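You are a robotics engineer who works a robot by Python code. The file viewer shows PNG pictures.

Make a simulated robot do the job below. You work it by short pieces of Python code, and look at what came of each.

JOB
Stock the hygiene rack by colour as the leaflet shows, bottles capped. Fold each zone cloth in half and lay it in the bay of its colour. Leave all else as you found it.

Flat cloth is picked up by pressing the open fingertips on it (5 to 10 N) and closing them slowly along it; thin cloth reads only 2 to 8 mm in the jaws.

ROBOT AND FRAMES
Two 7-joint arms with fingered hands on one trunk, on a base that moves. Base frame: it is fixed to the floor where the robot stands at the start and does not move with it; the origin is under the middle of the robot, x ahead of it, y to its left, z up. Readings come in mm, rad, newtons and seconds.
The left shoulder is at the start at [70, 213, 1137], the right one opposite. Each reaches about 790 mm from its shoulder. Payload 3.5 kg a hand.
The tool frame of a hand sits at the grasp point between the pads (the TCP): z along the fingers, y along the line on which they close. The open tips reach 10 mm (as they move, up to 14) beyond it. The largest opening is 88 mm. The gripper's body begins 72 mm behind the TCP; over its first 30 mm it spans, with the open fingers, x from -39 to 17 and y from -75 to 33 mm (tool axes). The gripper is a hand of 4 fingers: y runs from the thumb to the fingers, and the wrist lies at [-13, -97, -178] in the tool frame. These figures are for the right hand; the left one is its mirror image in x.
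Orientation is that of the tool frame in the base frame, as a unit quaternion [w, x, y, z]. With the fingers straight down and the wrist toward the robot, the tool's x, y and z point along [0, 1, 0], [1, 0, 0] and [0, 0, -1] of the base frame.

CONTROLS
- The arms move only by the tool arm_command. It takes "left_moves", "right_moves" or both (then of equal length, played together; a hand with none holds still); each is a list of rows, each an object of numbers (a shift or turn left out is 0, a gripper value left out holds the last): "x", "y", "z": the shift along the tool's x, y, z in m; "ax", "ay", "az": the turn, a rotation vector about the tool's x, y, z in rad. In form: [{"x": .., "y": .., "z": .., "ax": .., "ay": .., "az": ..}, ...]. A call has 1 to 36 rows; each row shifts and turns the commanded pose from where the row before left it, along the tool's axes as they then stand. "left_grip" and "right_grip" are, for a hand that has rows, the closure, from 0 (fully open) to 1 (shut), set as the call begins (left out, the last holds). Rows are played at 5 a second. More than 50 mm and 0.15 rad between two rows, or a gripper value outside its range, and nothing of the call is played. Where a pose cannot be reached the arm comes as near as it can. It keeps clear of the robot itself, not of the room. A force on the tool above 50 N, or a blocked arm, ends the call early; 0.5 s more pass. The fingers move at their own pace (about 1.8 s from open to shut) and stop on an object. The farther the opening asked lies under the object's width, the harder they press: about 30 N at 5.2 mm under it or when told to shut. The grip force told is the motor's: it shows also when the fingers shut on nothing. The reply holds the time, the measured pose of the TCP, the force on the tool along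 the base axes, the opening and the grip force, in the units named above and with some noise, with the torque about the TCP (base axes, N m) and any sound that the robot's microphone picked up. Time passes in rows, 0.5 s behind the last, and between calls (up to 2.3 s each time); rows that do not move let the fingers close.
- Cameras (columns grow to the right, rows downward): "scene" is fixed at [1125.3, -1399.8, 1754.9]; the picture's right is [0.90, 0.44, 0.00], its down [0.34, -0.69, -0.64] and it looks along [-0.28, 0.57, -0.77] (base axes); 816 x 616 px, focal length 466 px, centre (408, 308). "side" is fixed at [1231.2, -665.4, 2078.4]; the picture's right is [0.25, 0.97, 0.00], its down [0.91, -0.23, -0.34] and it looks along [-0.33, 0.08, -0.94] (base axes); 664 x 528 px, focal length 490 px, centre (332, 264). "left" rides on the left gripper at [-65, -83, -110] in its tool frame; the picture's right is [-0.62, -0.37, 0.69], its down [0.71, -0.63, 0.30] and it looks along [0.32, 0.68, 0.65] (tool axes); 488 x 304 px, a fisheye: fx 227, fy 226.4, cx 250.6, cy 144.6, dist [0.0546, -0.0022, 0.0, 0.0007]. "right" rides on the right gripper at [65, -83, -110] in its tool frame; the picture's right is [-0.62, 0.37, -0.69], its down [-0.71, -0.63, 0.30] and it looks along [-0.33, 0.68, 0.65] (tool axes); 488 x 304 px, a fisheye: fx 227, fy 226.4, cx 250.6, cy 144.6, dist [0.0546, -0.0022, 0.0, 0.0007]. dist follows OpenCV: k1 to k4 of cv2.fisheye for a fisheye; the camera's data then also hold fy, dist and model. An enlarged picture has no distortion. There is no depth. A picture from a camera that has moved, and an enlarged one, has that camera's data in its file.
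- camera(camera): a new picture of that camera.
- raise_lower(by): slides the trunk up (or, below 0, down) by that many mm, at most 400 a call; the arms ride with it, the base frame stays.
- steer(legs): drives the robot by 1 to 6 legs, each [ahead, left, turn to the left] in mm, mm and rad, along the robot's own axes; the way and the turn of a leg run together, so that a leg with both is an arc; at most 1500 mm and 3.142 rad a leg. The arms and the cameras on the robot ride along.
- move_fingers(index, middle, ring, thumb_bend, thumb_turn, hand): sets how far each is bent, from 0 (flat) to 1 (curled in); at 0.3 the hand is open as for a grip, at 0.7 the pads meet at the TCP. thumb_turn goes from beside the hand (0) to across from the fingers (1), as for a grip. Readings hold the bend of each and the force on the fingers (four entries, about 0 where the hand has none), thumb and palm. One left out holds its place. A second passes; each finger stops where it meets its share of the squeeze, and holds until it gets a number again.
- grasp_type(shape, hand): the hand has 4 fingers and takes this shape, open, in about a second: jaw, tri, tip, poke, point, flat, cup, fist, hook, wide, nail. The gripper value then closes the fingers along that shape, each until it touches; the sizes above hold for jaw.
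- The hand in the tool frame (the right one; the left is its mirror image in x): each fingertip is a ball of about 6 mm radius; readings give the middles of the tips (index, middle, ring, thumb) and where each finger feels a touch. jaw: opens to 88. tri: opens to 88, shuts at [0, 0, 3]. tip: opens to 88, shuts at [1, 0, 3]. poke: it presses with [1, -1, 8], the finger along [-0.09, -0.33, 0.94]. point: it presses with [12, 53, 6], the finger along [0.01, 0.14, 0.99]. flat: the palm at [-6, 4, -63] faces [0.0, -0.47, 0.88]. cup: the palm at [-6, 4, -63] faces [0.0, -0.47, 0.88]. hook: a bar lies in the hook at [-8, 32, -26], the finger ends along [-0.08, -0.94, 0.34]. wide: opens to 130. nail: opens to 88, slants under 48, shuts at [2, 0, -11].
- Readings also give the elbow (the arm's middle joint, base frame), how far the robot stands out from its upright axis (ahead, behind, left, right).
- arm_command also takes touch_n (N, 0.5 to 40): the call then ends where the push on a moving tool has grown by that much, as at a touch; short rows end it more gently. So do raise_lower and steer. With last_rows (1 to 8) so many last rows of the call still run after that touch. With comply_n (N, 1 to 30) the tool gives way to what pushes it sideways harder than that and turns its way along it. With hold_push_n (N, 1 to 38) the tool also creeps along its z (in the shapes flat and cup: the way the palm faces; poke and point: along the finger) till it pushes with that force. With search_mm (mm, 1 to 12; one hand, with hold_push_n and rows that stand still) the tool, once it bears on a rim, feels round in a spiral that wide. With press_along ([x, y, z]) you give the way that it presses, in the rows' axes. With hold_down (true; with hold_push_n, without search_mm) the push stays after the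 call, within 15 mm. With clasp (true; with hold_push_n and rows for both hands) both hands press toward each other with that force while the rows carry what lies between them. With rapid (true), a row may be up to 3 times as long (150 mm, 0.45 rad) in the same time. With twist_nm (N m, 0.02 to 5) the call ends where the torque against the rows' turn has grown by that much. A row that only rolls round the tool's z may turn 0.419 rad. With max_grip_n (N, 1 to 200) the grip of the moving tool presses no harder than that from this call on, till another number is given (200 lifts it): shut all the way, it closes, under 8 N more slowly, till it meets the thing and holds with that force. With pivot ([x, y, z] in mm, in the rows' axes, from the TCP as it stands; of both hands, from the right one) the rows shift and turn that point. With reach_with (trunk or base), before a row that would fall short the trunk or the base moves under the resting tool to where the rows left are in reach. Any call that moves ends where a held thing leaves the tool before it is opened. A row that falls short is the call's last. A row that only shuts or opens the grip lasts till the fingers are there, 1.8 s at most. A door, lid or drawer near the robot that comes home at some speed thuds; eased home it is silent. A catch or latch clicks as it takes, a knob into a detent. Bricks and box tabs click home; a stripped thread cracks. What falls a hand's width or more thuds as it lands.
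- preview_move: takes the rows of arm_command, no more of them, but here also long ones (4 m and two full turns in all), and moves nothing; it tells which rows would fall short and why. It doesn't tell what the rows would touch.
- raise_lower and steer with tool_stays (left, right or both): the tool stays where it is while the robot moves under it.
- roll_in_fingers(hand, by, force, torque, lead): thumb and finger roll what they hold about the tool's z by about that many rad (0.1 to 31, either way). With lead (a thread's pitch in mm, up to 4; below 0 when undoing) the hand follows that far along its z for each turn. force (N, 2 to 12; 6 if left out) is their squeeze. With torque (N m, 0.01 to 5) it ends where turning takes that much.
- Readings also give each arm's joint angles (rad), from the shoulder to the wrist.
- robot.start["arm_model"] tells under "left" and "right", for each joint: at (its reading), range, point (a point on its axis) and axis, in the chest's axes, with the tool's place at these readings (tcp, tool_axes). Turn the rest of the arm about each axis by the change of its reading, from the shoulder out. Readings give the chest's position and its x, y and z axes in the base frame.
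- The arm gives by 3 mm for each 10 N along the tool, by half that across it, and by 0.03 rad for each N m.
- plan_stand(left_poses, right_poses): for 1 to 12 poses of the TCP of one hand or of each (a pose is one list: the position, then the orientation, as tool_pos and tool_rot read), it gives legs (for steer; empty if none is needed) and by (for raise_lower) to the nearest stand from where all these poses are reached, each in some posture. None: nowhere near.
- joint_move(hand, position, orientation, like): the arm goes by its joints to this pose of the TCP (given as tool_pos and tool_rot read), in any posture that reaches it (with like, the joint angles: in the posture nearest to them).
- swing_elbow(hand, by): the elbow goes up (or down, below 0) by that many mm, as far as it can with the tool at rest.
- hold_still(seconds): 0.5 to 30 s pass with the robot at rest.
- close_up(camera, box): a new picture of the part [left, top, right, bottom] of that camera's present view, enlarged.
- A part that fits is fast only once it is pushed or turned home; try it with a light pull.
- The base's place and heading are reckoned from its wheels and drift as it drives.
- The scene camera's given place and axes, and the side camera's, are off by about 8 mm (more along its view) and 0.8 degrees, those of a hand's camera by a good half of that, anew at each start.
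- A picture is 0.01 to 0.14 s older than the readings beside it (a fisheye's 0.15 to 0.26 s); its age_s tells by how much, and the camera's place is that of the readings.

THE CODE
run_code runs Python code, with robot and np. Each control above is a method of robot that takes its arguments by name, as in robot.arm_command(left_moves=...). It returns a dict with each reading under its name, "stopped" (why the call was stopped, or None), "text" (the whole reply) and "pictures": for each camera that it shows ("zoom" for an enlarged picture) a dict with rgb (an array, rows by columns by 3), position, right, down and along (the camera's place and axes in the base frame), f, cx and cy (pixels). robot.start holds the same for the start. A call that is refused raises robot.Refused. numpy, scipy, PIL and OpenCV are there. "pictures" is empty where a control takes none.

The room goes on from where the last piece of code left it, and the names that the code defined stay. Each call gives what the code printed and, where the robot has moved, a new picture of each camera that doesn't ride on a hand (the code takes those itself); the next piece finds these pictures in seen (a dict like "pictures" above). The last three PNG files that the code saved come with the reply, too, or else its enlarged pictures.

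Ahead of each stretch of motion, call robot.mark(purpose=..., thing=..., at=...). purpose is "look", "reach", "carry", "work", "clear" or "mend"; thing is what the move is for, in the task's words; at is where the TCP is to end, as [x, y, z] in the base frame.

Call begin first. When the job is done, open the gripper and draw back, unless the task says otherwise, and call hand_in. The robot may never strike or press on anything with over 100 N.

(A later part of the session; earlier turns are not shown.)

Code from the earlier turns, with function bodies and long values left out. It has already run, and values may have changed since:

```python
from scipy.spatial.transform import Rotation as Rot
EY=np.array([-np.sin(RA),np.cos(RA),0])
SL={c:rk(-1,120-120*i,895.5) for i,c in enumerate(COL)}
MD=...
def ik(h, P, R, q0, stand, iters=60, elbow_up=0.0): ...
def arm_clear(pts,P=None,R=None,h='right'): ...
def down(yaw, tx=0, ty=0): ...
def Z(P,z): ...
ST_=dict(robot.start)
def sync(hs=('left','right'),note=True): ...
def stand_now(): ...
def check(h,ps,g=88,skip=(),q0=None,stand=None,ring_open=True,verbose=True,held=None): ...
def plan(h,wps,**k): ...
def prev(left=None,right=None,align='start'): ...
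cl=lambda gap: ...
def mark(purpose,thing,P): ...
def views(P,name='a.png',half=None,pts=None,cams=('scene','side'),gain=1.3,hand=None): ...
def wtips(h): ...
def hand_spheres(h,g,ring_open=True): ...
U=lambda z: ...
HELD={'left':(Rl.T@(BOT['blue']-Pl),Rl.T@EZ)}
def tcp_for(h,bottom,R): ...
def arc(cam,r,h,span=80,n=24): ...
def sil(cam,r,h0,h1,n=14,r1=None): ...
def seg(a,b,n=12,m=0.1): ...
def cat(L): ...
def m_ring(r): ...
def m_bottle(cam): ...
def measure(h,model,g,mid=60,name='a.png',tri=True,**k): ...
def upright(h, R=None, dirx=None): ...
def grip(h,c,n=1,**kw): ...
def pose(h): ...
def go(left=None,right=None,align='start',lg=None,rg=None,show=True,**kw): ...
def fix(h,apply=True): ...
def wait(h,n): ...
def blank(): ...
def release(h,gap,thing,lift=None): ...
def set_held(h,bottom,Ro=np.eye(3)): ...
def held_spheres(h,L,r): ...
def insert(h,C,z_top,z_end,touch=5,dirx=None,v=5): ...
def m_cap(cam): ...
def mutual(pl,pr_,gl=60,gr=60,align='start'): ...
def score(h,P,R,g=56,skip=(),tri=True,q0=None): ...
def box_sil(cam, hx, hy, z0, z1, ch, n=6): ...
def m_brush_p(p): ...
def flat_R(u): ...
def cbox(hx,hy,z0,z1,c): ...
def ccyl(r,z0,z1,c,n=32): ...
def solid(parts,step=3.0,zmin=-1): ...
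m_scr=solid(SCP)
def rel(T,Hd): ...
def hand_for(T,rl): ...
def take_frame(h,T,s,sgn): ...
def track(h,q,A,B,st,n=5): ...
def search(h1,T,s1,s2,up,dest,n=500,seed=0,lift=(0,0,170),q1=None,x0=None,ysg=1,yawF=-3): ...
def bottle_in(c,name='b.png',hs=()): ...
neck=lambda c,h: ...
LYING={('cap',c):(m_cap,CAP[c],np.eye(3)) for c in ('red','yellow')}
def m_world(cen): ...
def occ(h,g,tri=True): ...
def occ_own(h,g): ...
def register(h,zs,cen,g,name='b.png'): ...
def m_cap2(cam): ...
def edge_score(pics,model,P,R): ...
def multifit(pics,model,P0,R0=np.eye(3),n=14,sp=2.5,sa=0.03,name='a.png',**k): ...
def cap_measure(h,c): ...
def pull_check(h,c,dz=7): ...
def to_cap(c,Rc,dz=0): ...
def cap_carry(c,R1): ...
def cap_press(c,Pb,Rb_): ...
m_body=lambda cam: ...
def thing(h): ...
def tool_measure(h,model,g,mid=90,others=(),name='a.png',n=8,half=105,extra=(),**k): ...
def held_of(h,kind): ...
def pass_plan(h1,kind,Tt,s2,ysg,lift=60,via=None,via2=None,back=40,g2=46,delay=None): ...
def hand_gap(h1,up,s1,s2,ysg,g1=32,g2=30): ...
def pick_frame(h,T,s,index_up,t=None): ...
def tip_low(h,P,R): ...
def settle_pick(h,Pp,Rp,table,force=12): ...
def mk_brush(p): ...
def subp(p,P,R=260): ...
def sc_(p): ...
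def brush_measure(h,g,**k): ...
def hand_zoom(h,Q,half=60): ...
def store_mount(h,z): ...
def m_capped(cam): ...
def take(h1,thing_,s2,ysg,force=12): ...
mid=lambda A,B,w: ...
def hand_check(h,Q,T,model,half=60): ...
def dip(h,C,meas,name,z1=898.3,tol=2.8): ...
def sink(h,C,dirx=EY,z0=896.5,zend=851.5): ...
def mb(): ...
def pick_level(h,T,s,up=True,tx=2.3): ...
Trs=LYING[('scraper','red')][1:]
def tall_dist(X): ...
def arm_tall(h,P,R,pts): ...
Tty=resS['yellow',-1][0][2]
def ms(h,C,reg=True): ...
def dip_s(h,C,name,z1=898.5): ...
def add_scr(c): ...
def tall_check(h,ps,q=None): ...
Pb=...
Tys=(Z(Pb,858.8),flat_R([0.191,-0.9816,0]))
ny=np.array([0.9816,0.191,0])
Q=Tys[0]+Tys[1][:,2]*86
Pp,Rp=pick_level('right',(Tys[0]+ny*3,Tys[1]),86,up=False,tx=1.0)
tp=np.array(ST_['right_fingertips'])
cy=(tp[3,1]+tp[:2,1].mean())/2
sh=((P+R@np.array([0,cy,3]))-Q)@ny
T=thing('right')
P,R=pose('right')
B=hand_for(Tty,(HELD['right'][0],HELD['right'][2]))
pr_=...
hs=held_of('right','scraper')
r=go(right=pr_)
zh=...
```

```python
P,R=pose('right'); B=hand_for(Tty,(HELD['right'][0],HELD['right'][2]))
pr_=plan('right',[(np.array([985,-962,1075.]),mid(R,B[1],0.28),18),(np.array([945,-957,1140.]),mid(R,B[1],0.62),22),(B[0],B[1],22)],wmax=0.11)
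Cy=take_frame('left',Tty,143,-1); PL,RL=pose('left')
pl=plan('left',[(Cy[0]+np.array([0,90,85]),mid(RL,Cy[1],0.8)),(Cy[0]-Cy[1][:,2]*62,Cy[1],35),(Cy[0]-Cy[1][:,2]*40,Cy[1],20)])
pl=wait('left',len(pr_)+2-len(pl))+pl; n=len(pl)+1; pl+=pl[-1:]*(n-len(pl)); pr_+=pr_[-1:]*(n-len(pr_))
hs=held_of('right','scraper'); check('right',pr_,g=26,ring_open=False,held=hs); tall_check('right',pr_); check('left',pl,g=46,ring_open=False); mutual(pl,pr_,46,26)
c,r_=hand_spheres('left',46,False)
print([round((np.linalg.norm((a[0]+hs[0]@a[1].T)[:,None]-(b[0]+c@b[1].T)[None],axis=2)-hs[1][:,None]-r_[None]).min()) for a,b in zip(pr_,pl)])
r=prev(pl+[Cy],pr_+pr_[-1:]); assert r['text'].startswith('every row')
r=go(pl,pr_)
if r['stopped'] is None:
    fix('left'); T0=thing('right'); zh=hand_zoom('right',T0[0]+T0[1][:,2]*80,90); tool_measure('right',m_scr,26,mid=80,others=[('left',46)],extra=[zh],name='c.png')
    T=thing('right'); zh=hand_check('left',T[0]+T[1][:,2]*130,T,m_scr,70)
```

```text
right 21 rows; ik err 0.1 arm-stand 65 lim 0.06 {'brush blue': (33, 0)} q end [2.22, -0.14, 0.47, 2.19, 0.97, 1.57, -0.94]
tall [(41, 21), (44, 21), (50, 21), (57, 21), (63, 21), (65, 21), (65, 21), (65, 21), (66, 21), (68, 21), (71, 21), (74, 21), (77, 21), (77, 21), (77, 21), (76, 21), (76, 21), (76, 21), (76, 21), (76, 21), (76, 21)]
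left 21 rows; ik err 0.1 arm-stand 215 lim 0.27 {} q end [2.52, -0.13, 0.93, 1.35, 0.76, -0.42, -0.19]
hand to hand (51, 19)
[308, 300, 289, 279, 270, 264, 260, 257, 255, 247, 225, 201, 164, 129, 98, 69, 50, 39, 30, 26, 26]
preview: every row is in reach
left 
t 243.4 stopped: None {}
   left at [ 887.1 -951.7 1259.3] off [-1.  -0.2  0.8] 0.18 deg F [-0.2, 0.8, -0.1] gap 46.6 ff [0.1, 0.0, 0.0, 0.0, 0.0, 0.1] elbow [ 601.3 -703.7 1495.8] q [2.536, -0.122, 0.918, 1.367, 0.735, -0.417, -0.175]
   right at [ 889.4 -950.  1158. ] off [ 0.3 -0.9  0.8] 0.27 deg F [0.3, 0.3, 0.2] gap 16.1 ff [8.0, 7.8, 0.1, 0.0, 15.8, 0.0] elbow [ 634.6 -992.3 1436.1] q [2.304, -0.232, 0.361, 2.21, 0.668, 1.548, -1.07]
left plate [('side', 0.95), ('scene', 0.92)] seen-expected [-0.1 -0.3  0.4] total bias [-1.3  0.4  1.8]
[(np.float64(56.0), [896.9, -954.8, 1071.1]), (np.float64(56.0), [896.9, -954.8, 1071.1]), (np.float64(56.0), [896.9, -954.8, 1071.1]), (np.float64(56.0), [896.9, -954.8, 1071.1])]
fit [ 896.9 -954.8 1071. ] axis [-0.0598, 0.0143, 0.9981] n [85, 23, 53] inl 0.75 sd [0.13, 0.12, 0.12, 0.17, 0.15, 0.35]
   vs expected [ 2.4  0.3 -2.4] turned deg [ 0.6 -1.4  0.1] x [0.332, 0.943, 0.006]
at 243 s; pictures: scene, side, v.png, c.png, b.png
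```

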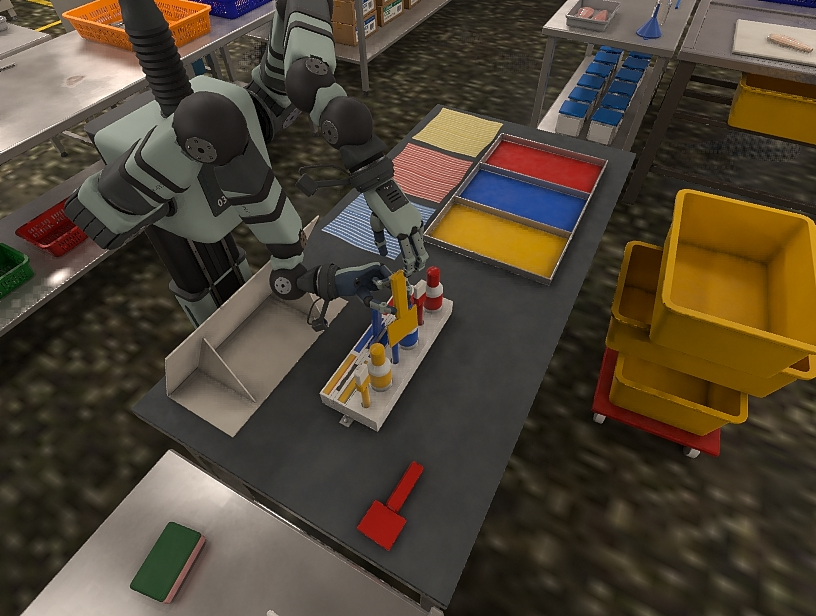

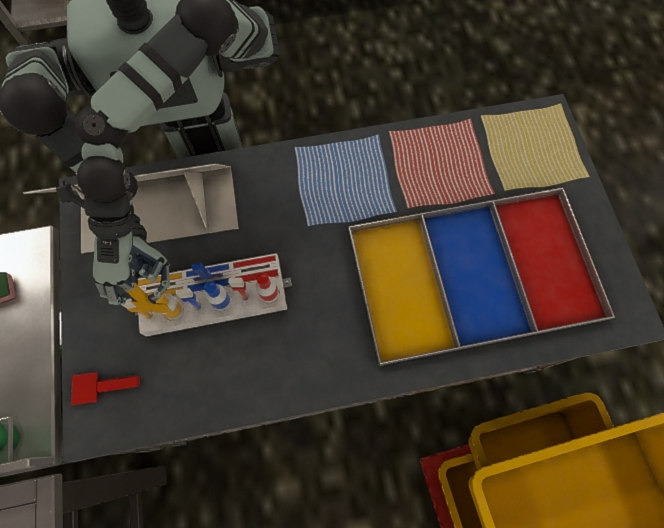

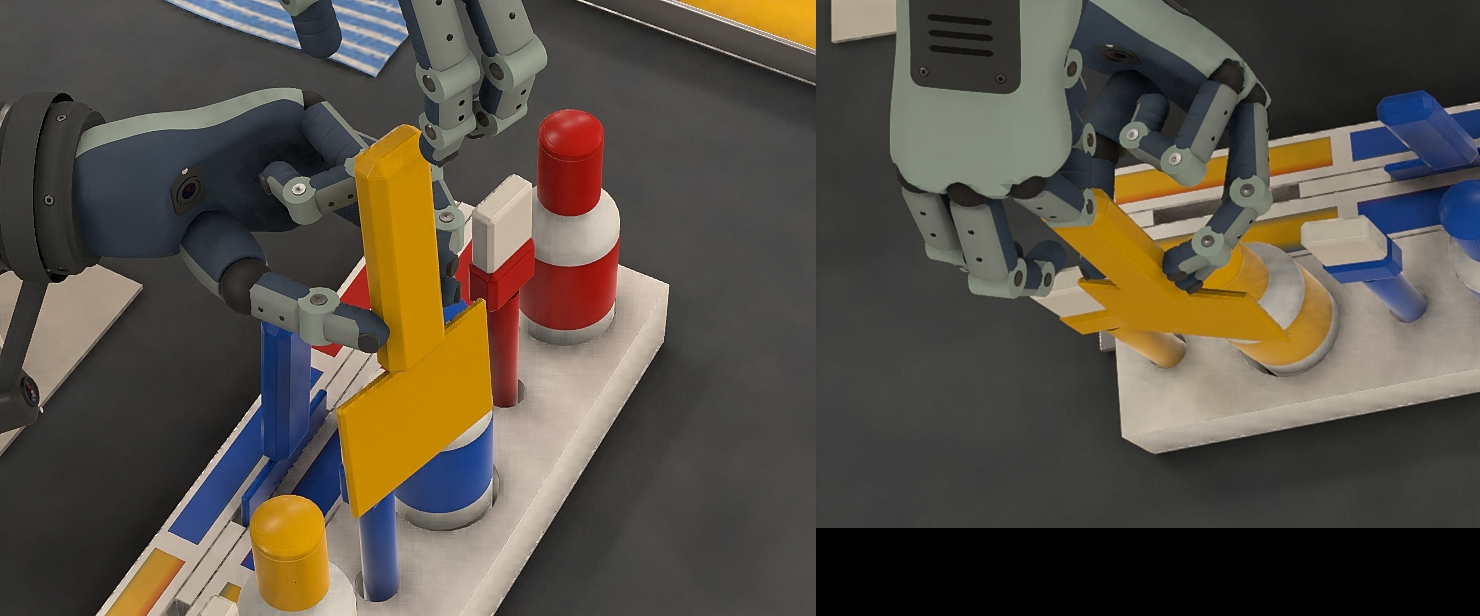

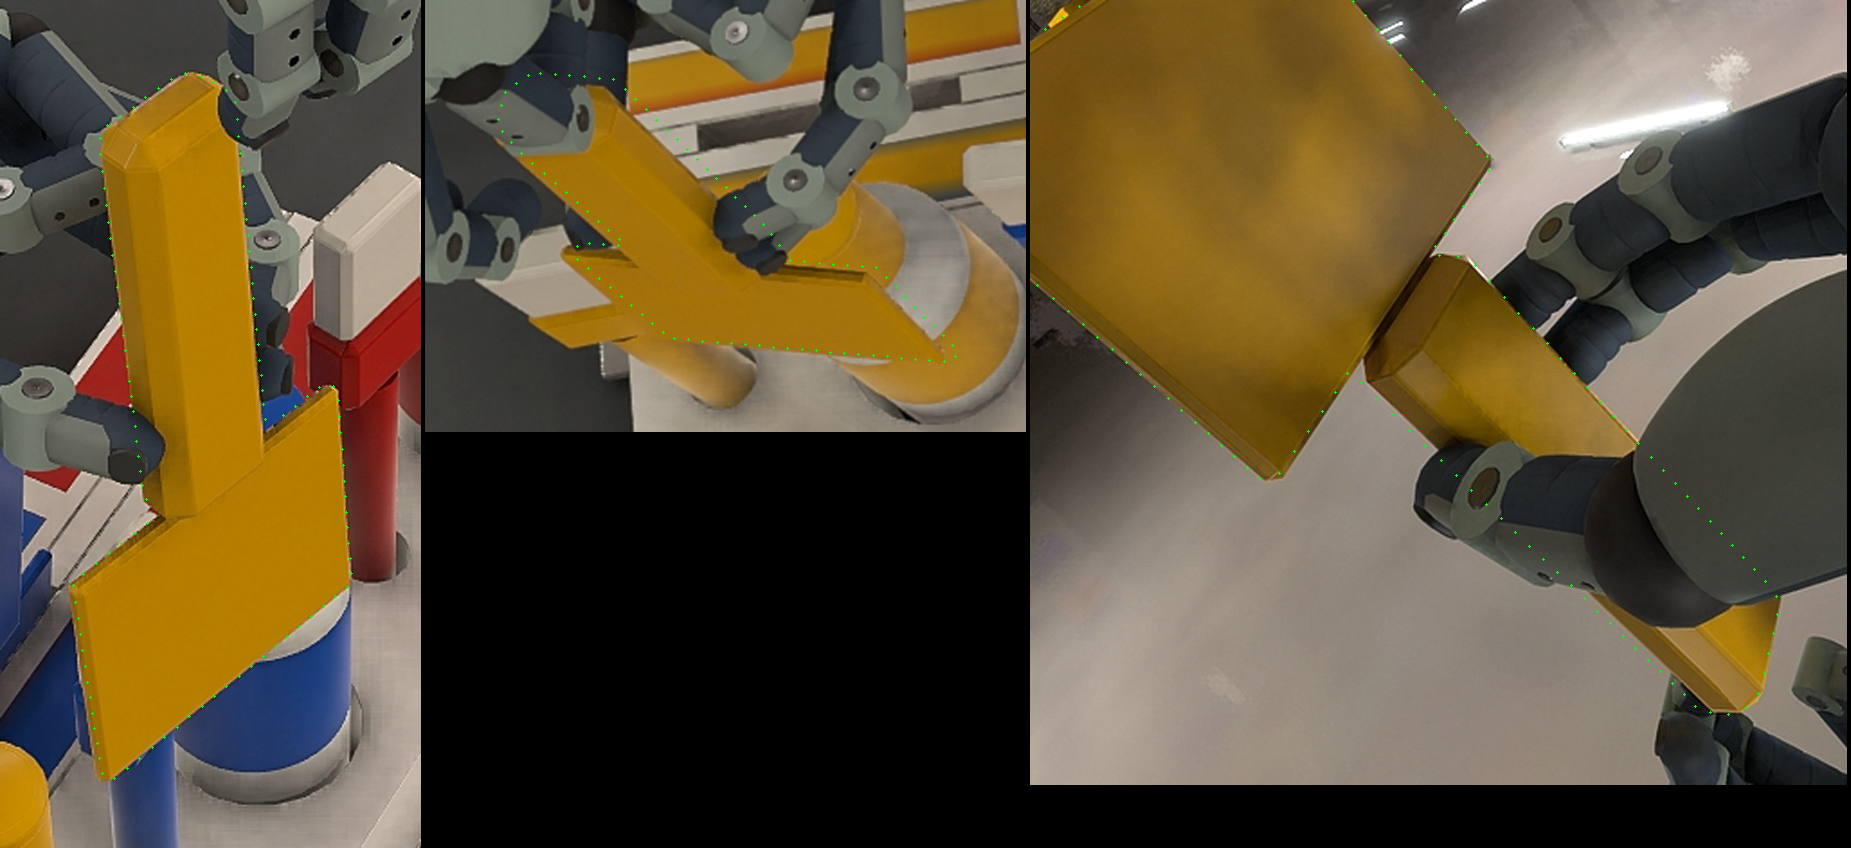

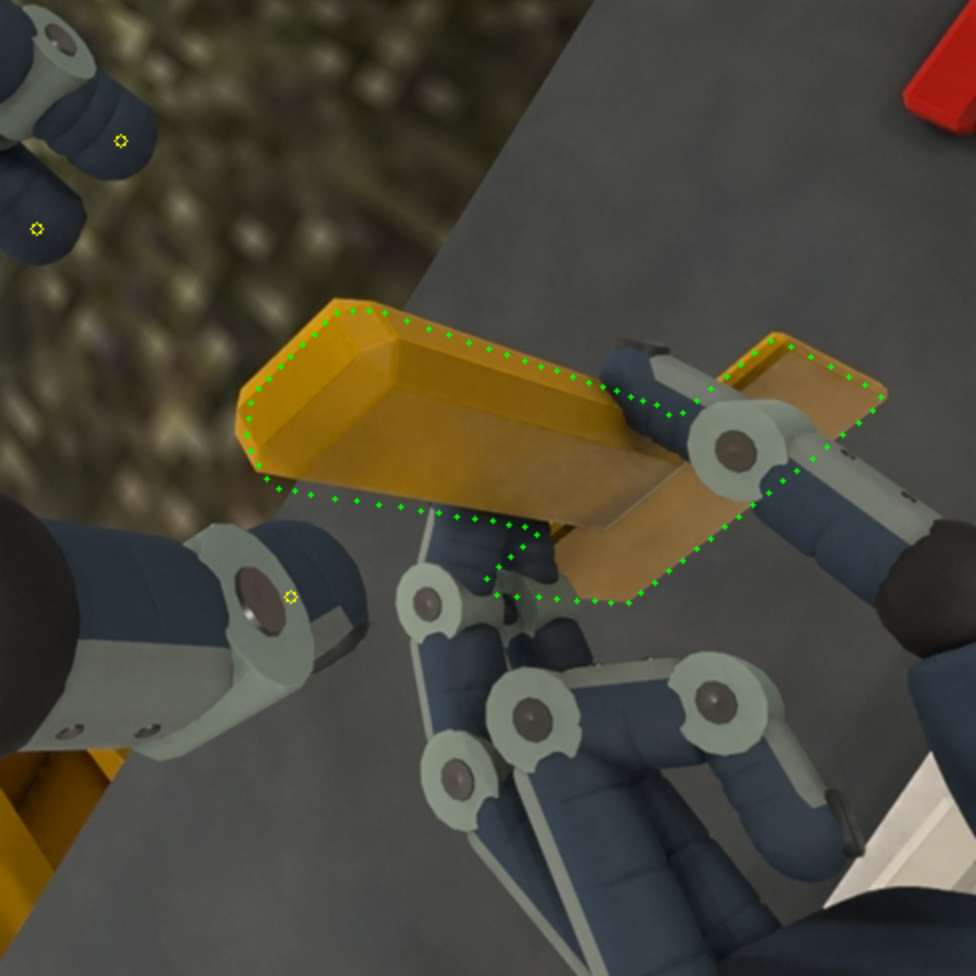

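```python
T=thing('right'); zh=hand_zoom('left',T[0]+T[1][:,2]*110,90)
tool_measure('right',m_scr,26,mid=80,others=[('left',46)],name='c.png',n=12)
T=thing('right'); zh=hand_check('left',T[0]+T[1][:,2]*130,T,m_scr,70)
```

```text
[(np.float64(49.7), [897.3, -957.0, 1073.3]), (np.float64(49.7), [897.3, -957.0, 1073.3]), (np.float64(49.7), [897.3, -957.0, 1073.3]), (np.float64(49.6), [897.3, -957.0, 1073.3])]
fit [ 897.3 -957.  1073.4] axis [-0.053, 0.0141, 0.9985] n [103, 55] inl 0.77 sd [0.11, 0.17, 0.18, 0.18, 0.1, 0.25]
   vs expected [ 0.4 -2.2  2.3] turned deg [ 0.   0.4 -0.4] x [0.338, 0.941, 0.005]
at 243 s; pictures: v.png, c.png, b.png
```

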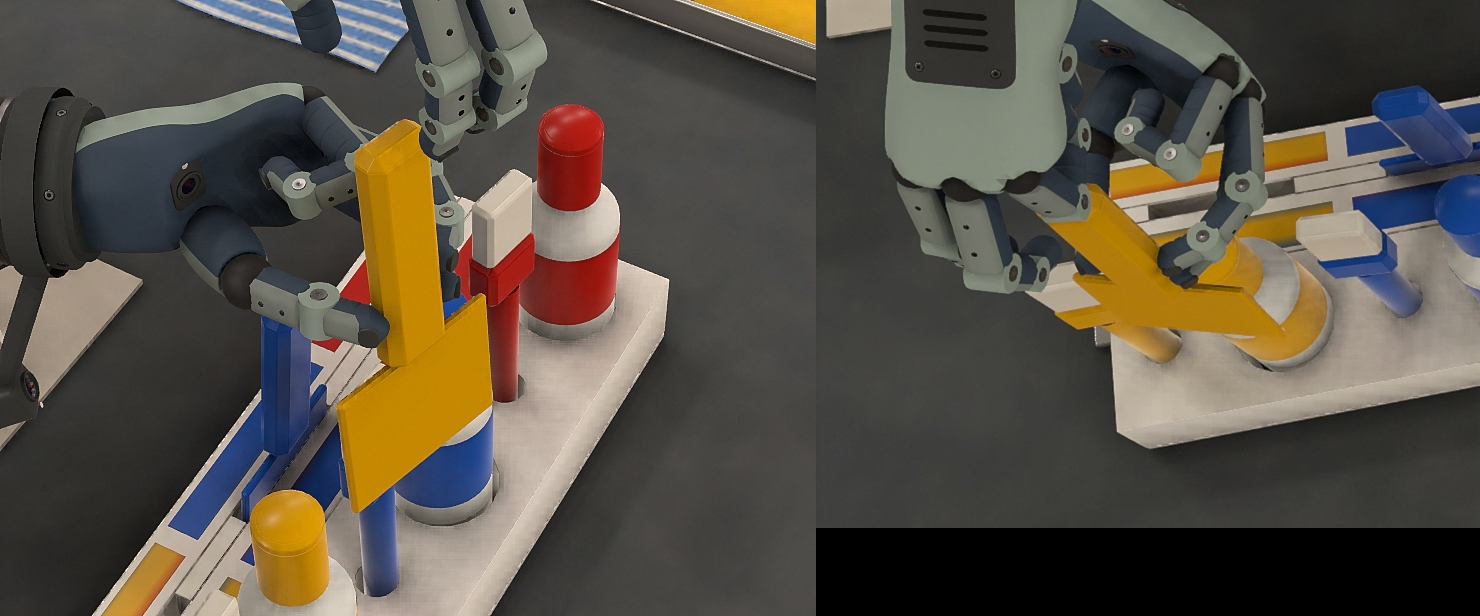

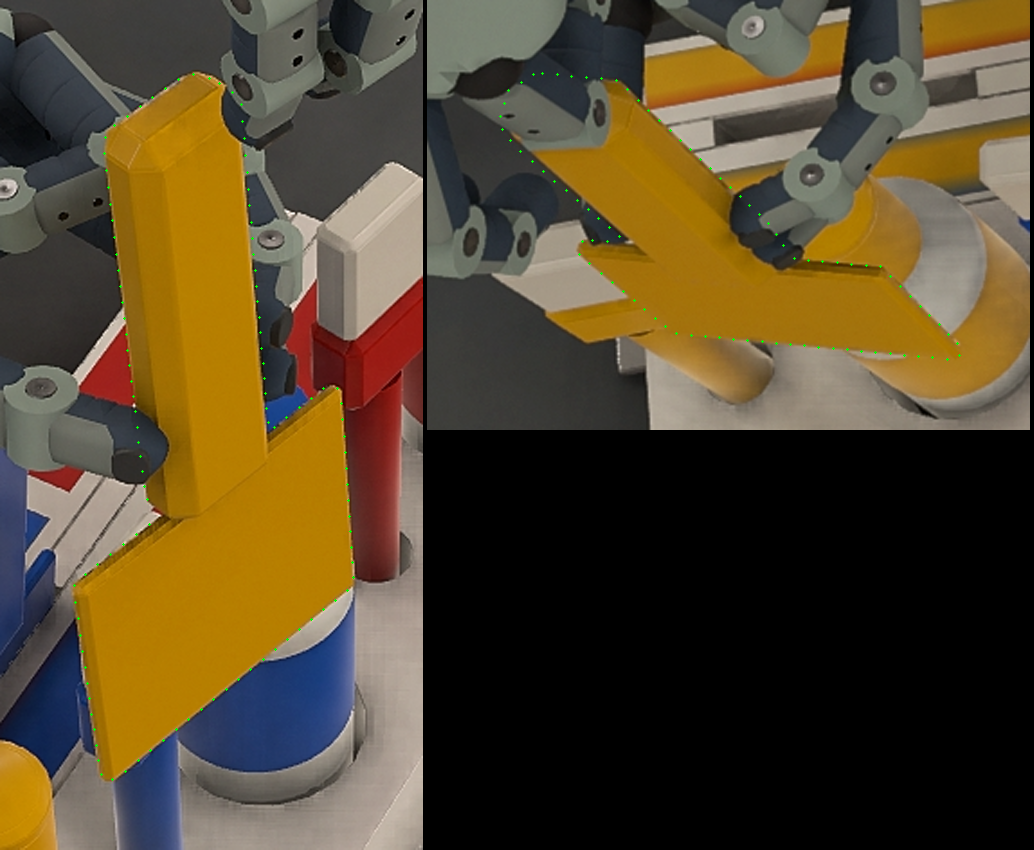

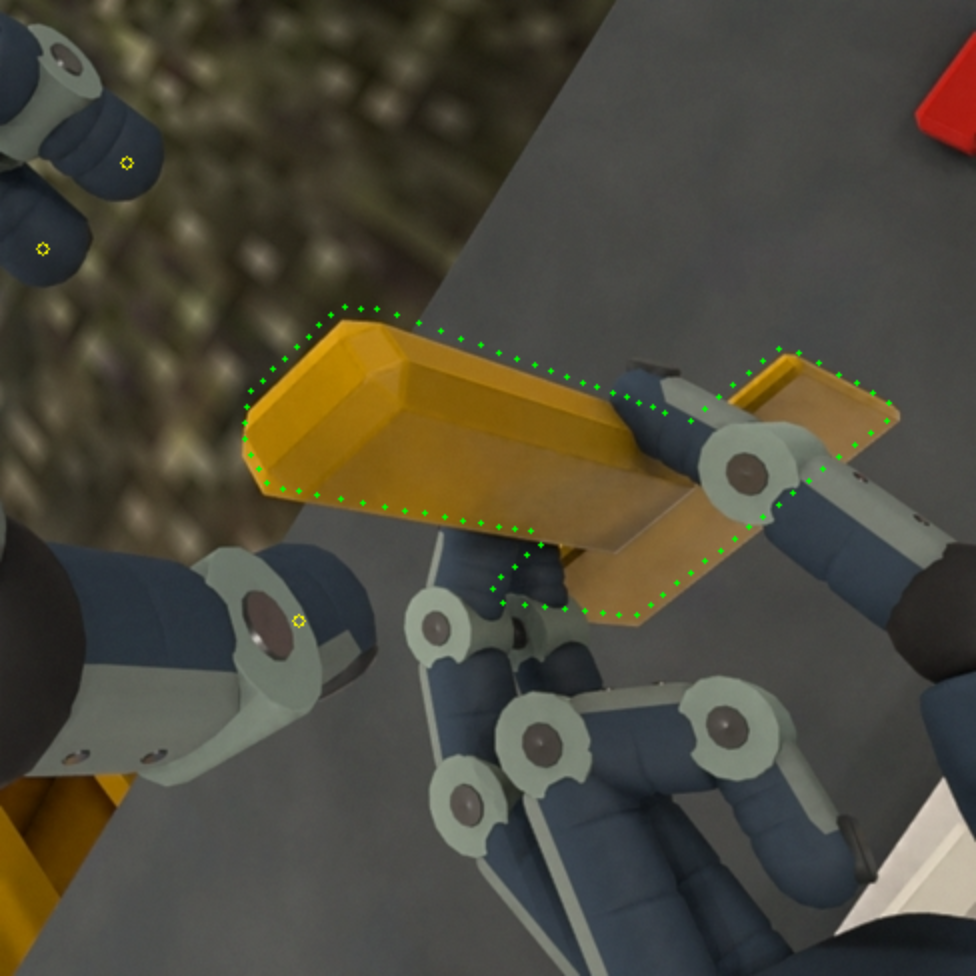

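```python
T=thing('right'); set_held('right',np.array([897.0,-955.5,1071.8]),T[1])
take('right','yellow scraper',143,-1,force=15)
T=thing('left'); views(T[0]+T[1][:,2]*130,half=80); zh=hand_check('left',T[0]+T[1][:,2]*130,T,m_scr)
```

```text
preview: every row is in reach
left 
t 245.0 stopped: None {}
   left at [ 890.1 -953.9 1217.4] off [-0.4 -0.3 -0.7] 0.28 deg F [-0.5, -0.1, 0.5] gap 46.6 ff [0.0, 0.1, 0.0, 0.0, 0.0, 0.0] elbow [ 614.6 -707.2 1483.6] q [2.48, -0.14, 0.897, 1.433, 0.71, -0.3, -0.14]
t 246.9 stopped: None {}
   left at [ 890.  -954.1 1217.8] off [-0.3 -0.7  1.2] 0.20 deg F [0.7, 0.1, 0.3] gap 9.1 ff [0.3, 1.4, 0.0, 0.0, 1.1, 0.1] elbow [ 614.6 -707.2 1483.6] q [2.48, -0.138, 0.899, 1.433, 0.71, -0.3, -0.138]
   touch [None, [8.5, 3.2, 4.3], None, [-0.1, -10.5, 2.9]] tips [[-7.9, 9.4, 3.3], [7.9, 8.0, 3.4], [20.9, -5.6, -46.6], [-0.1, -16.4, 2.5]] giver [7.7, 8.4, 0.0, 0.0, 15.8, 0.1] [-0.3, 0.8, -0.5]
at 247 s; pictures: scene, side, a.png, b.png
```

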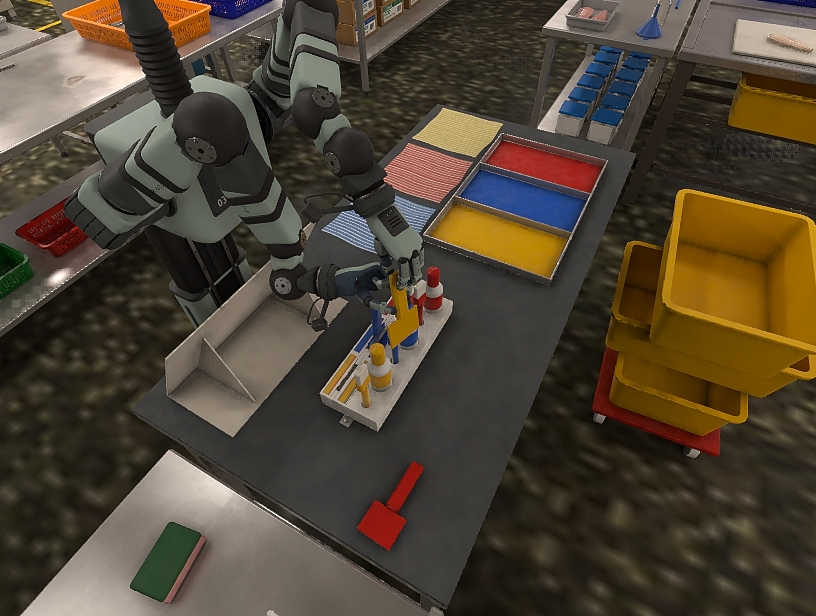

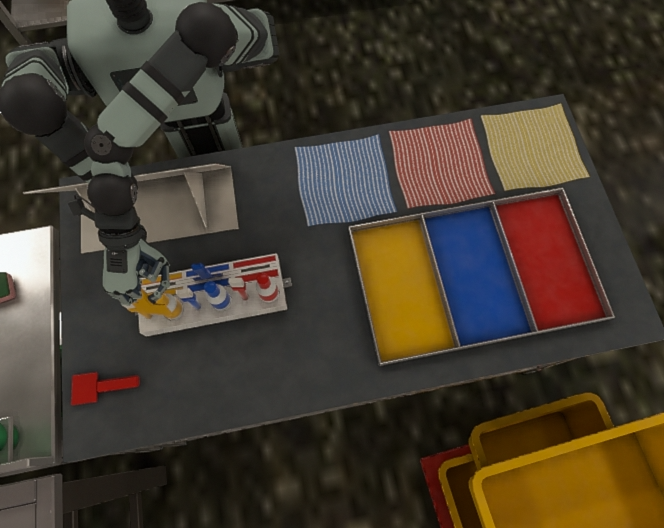

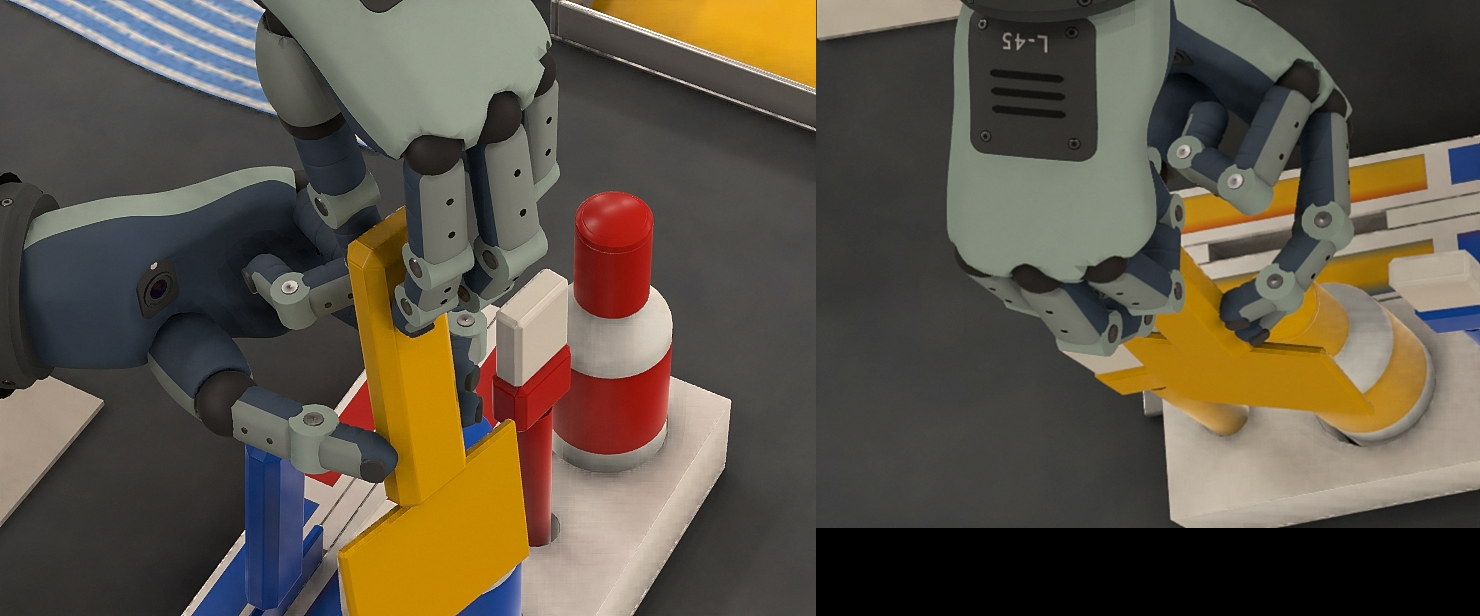

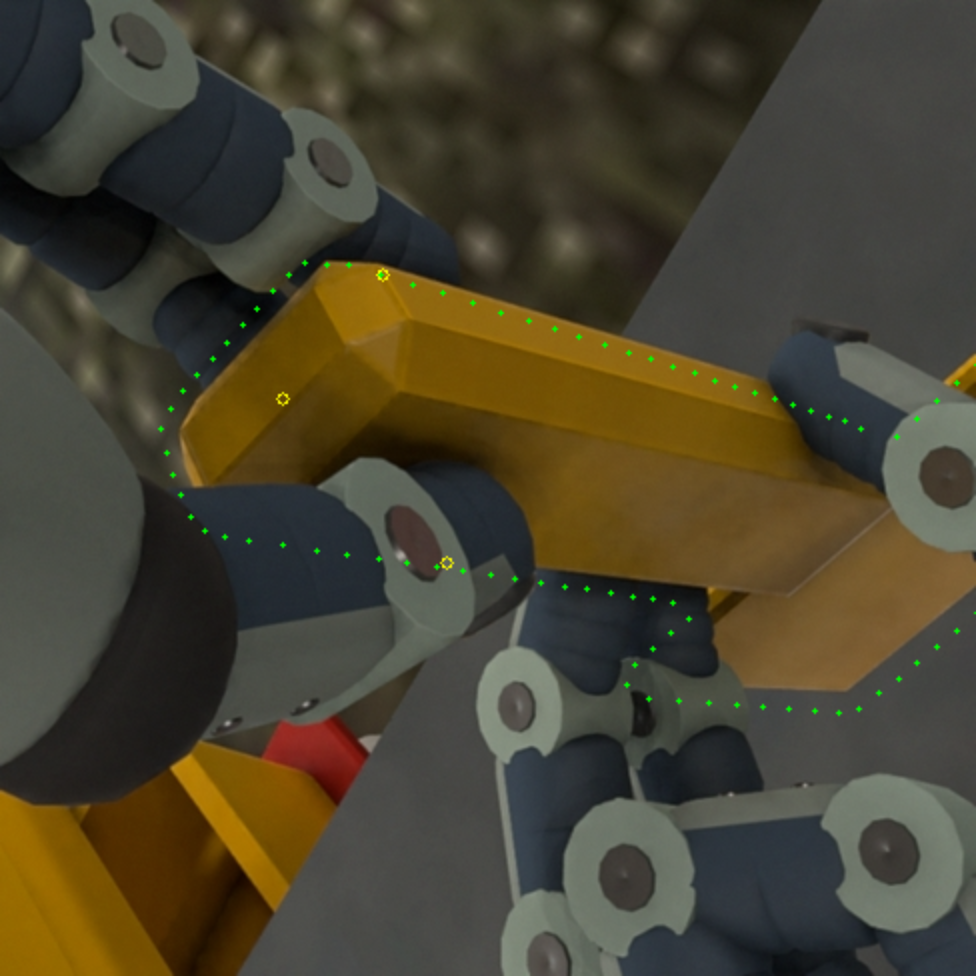

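```python
r=go(left=wait('left',3)); print(r.get('left_touch'),ST_['left_fingertips'],ST_['left_grip_force'],ST_['right_finger forces'])
```

```text
t 248.0 stopped: None {}
   left at [ 890.  -954.2 1218. ] off [-0.1 -0.2  0.6] 0.15 deg F [0.5, 0.0, 0.4] gap 6.8 ff [8.6, 6.8, 0.0, 0.0, 14.8, 0.0] elbow [ 614.6 -707.2 1483.6] q [2.48, -0.138, 0.899, 1.433, 0.712, -0.3, -0.138]
[[-8.7, 4.2, 3.8], [5.9, 3.7, 3.5], None, [-1.6, -9.7, 2.2]] [[-9.2, 6.5, 3.0], [5.8, 7.4, 3.2], [21.3, -6.6, -52.8], [-0.6, -13.9, 3.0]] 14.4 [7.9, 7.8, 0.0, 0.0, 16.0, 0.1]
at 248 s; pictures: scene, side
```

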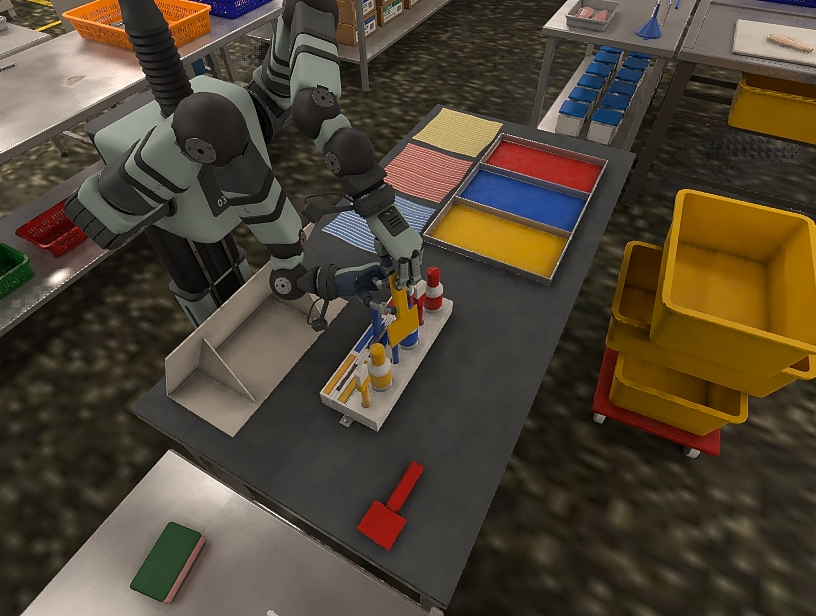

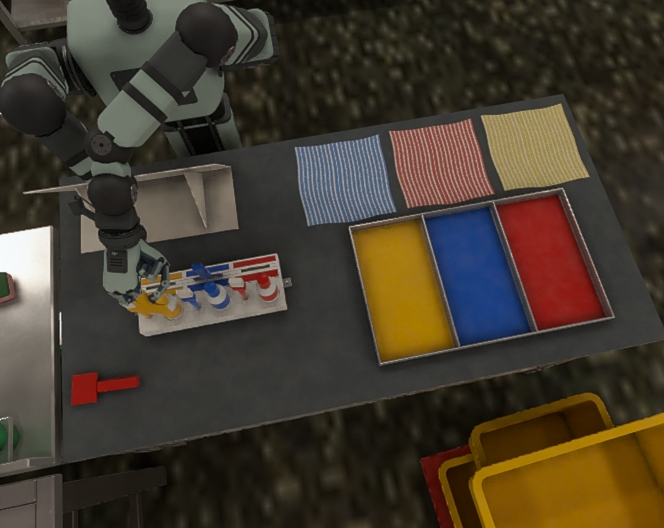

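```python
r=release('right',46,'yellow scraper'); print(ST_['left_finger forces'],ST_['left_finger_gap'])
tool_measure('left',m_scr,16,mid=80,others=[('right',46)],name='c.png',n=12)
nr=np.array([0.994,-0.113,0]); Qr=Trs[0]+Trs[1][:,2]*86
Pp,Rp=pick_level('right',Trs,86,up=True,tx=1.0); print(Pp)
P,R=pose('right')
pr_=plan('right',[(P-R[:,2]*36,R,20),(np.array([858,-1030,1160.]),mid(R,Rp,0.12)),(np.array([915,-1125,1110.]),mid(R,Rp,0.6)),(Pp+np.array([-8,0,110]),Rp),(Pp+U(22),Rp,25)])
R1=upright('left',down(-3),dirx=EY); PL,RL=pose('left')
pl=wait('left',9)+plan('left',[(tcp_for('left',np.array([790,-985,1062.]),R1),R1,30),(tcp_for('left',Z(SL['yellow'],1005)+np.array([-4,0,0]),R1),R1,30),(tcp_for('left',Z(SL['yellow'],906),R1),R1,26)],wmax=0.12)
n=max(len(pl),len(pr_))+1; pl+=pl[-1:]*(n-len(pl)); pr_+=pr_[-1:]*(n-len(pr_))
hs=held_of('left','scraper')
check('left',pl,g=16,ring_open=False,held=hs); check('right',pr_,g=46,ring_open=False); tall_check('right',pr_); mutual(pl,pr_,16,46)
c,r_=hand_spheres('right',46,False)
print([round((np.linalg.norm((a[0]+hs[0]@a[1].T)[:,None]-(b[0]+c@b[1].T)[None],axis=2)-hs[1][:,None]-r_[None]).min()) for a,b in zip(pl,pr_)])
Pe=tcp_for('left',Z(SL['yellow'],854),R1); check('left',pl+[(Pe,R1)],g=16,ring_open=False)
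r=prev(pl+[(pl[-1][0]+U(-26),R1),(Pe,R1)],pr_+pr_[-1:]*2)
```

```text
t 249.5 stopped: None {}
   right at [ 889.5 -950.6 1158.3] off [ 0.1 -0.2  0.2] 0.06 deg F [-0.3, -0.4, 0.4] gap 46.3 ff [0.0, 0.0, 0.1, 0.1, 0.0, 0.0] elbow [ 635.6 -992.7 1435.1] q [2.304, -0.232, 0.361, 2.21, 0.668, 1.546, -1.068]
[8.4, 6.5, 0.0, 0.1, 14.8, 0.0] 7.1
[(np.float64(46.0), [897.4, -956.8, 1072.8]), (np.float64(45.9), [897.4, -956.8, 1072.7]), (np.float64(45.9), [897.4, -956.8, 1072.7]), (np.float64(45.9), [897.4, -956.8, 1072.7])]
fit [ 897.4 -956.8 1072.8] axis [-0.0666, 0.011, 0.9977] n [97, 50] inl 0.83 sd [0.1, 0.16, 0.18, 0.19, 0.1, 0.28]
   vs expected [ 0.6 -1.3  0.7] turned deg [ 0.2 -0.8 -1.7] x [0.365, 0.931, 0.014]
[  979.6 -1159.5   862.5]
left 25 rows; ik err 0.1 arm-stand 97 lim 0.03 {'rack': (10, 24), 'brush blue': (39, 11), 'brush yellow': (38, 11)} q end [2.09, -0.37, 1.18, 1.58, 1.23, 0.1, 0.41]
right 25 rows; ik err 0.1 arm-stand 38 lim 0.03 {'table': (26, 24), 'brush yellow': (36, 21)} q end [1.73, 0.14, -0.08, 1.13, -0.11, 0.06, -0.04]
tall [(79, 21), (91, 21), (101, 21), (105, 21), (107, 21), (108, 21), (107, 21), (106, 21), (104, 15), (103, 15), (103, 21), (103, 21), (105, 21), (102, 21), (91, 21), (77, 21), (66, 21), (58, 21), (54, 21), (49, 21), (41, 21), (41, 21), (42, 21), (43, 21), (43, 21)]
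hand to hand (-43, 13)
[7, 14, 14, 5, 21, 25, 28, 29, 36, 44, 51, 55, 25, 19, 30, 43, 62, 82, 102, 113, 115, 117, 117, 116, 116]
left 26 rows; ik err 0.1 arm-stand 66 lim 0.03 {'bottle yellow': (23, 25), 'brush yellow': (24, 25)} q end [1.86, -0.37, 1.19, 1.51, 1.31, 0.29, 0.36]
preview: left hand would fall short: row 12, 13 (row 12: the arm would meet the other arm; short by 15.0 mm and 0.052 rad; no clear posture reaches the last pose from here; it does with the base -71.0 mm ahead and -71.0 to the left and the trunk moved by -150.0; it does with the tool turned by [-0.017, -0.524, 0.0] rad about the base axes; with reach_with the robot looks for a place from which the rows are in reach)
right hand would fall short: row 9, 10, 11, 12 (row 9: the arm would meet the robot's body; short by 14.0 mm and 0.14 rad; another posture of the arm reaches the last pose; with reach_with the robot looks for a place from which the rows are in reach)
left
at 250 s; pictures: scene, side, v.png, c.png
```

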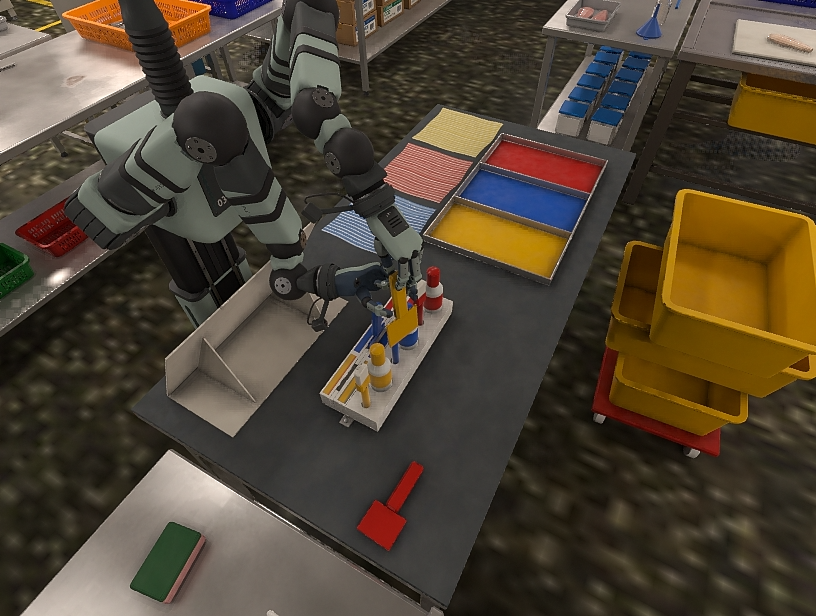

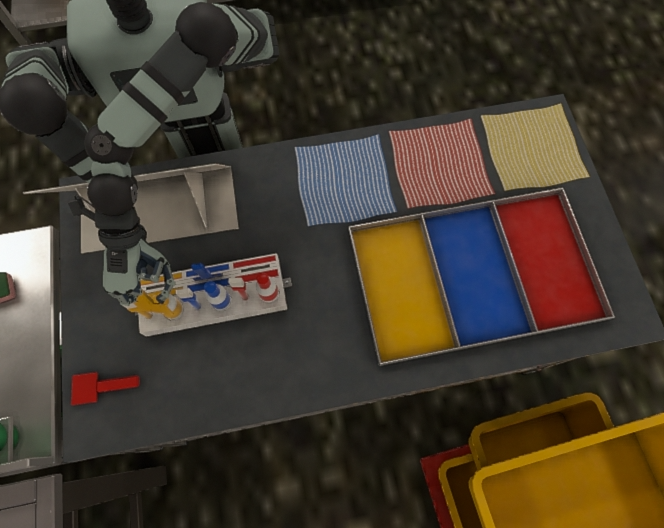

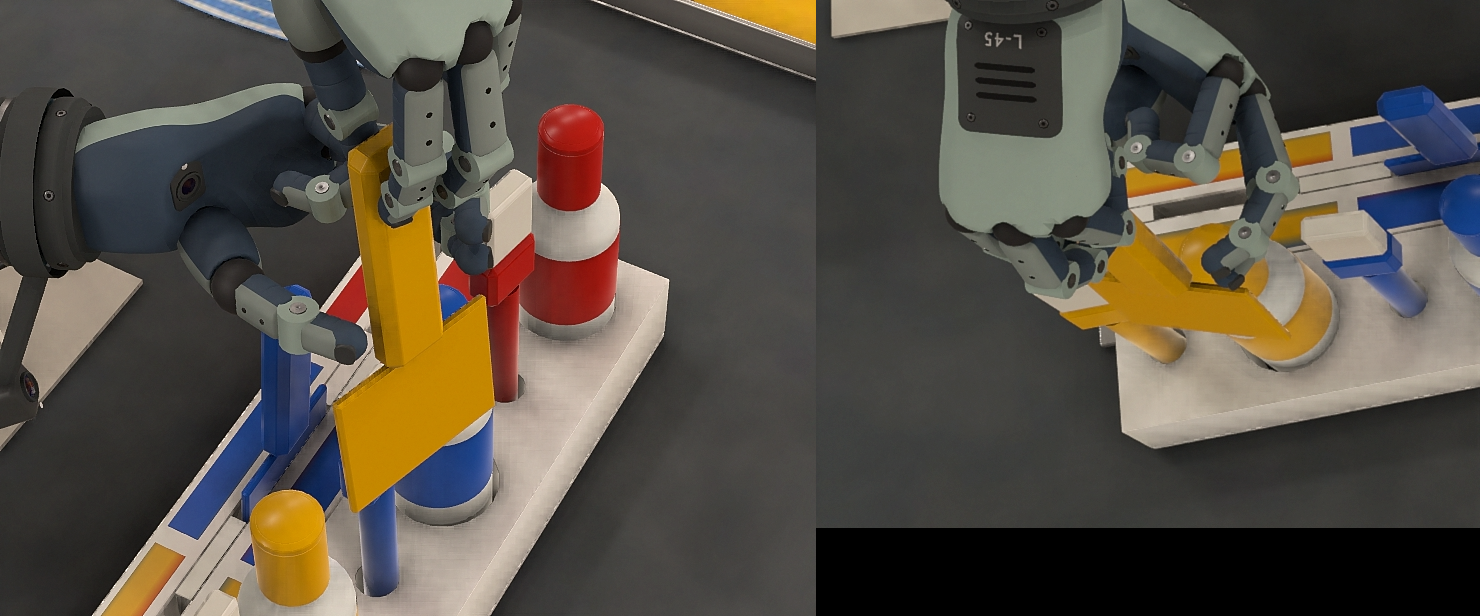

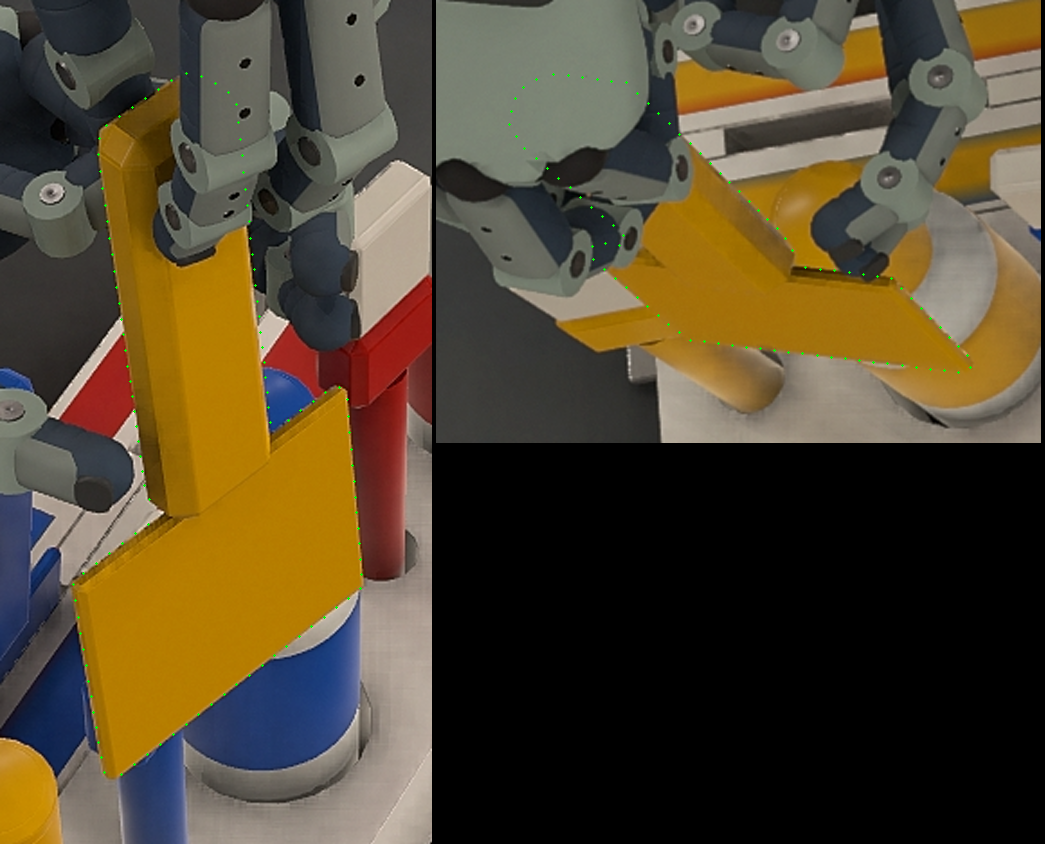

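```python
def eval_path(h,ps,g,things=None,other=None,q0=None,st=None):
    st=stand_now() if st is None else st; q=np.array(ST_[h+'_joint angles'] if q0 is None else q0); c,r=hand_spheres(h,g,False); out=dict(e=0,q2=9,q4=0,stand=1e9,tall=1e9,thing=1e9,lim=9,dq=0)
    for i,(P,R) in enumerate(ps):
        q1,e,pts=ik(h,P,R,q,st,iters=25); out['dq']+=np.abs(q1-q).sum(); q=q1
        out['e']=max(out['e'],e); out['q2']=min(out['q2'],q[1]); out['q4']=max(out['q4'],q[3]); out['stand']=min(out['stand'],arm_clear(pts)); out['tall']=min(out['tall'],arm_tall(h,P,R,pts)[0])
        out['lim']=min(out['lim'],np.min(np.abs(q[:,None]-MD[h]['rng'])))
        if things is not None and i>0: out['thing']=min(out['thing'],(np.linalg.norm(things[0][:,None]-(P+c@R.T)[None],axis=2)-things[1][:,None]-r[None]).min())
    out['q']=q; return out
PL,RL=pose('left'); cL,rL=hand_spheres('left',16,False); th=(np.vstack([PL+hs[0]@RL.T,PL+cL@RL.T]),np.r_[hs[1],rL])
g=np.random.default_rng(0); best=[]
def mkp(x):
    return plan('right',[(P-R[:,2]*x[0]+U(x[11]),R,20),(x[1:4],Rot.from_rotvec([0,0,x[9]]).as_matrix()@mid(R,Rp,x[4])),(x[5:8],Rot.from_rotvec([0,0,x[10]]).as_matrix()@mid(R,Rp,x[8])),(Pp+np.array([-8,0,110]),Rp),(Pp+U(22),Rp,25)])
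x0=np.array([34,858,-1040,1150,0.3,915,-1125,1110,0.7,0,0,0.]); sg=np.array([3,15,20,20,0.12,20,20,25,0.1,0.2,0.2,6])
for i in range(260):
    x=(best[0][1] if best else x0)+g.normal(0,1,12)*sg*(1.2-i/260)*(i>0); x[4]=np.clip(x[4],0,1); x[8]=np.clip(x[8],0,1)
    ps=mkp(x); o=eval_path('right',ps,46,th)
    cost=o['e']+20*max(0,-0.23-o['q2'])+10*max(0,o['q4']-2.33)+0.2*max(0,48-o['stand'])+0.3*max(0,14-o['thing'])+0.2*max(0,35-o['tall'])+0.1*len(ps)+0.2*o['dq']
    best.append((cost,x,o,len(ps))); best.sort(key=lambda t:t[0]); best=best[:3]
print(best[0]); pr_=mkp(best[0][1]); r=prev(right=pr_)
```

```text
(np.float64(7.076775122771193), array([   30.9,   861.7, -1091.4,  1192.6,     0. ,   903.4, -1135.9,  1083.4,     0.7,    -0.3,     0. ,    14.1]), {'e': np.float64(0.09860606302503418), 'q2': np.float64(-0.2111266278490059), 'q4': np.float64(2.393057879994262), 'stand': np.float64(48.48194320041242), 'tall': np.float64(41.49213235120519), 'thing': np.float64(5.8284259248223655), 'lim': np.float64(0.12021212000573778), 'dq': np.float64(6.98059018625124), 'q': array([ 1.7,  0.4,  0.5,  1.1,  0.2,  0.1, -0.5])}, 25)
preview: every row is in reach
right
at 250 s; pictures: scene, side
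```

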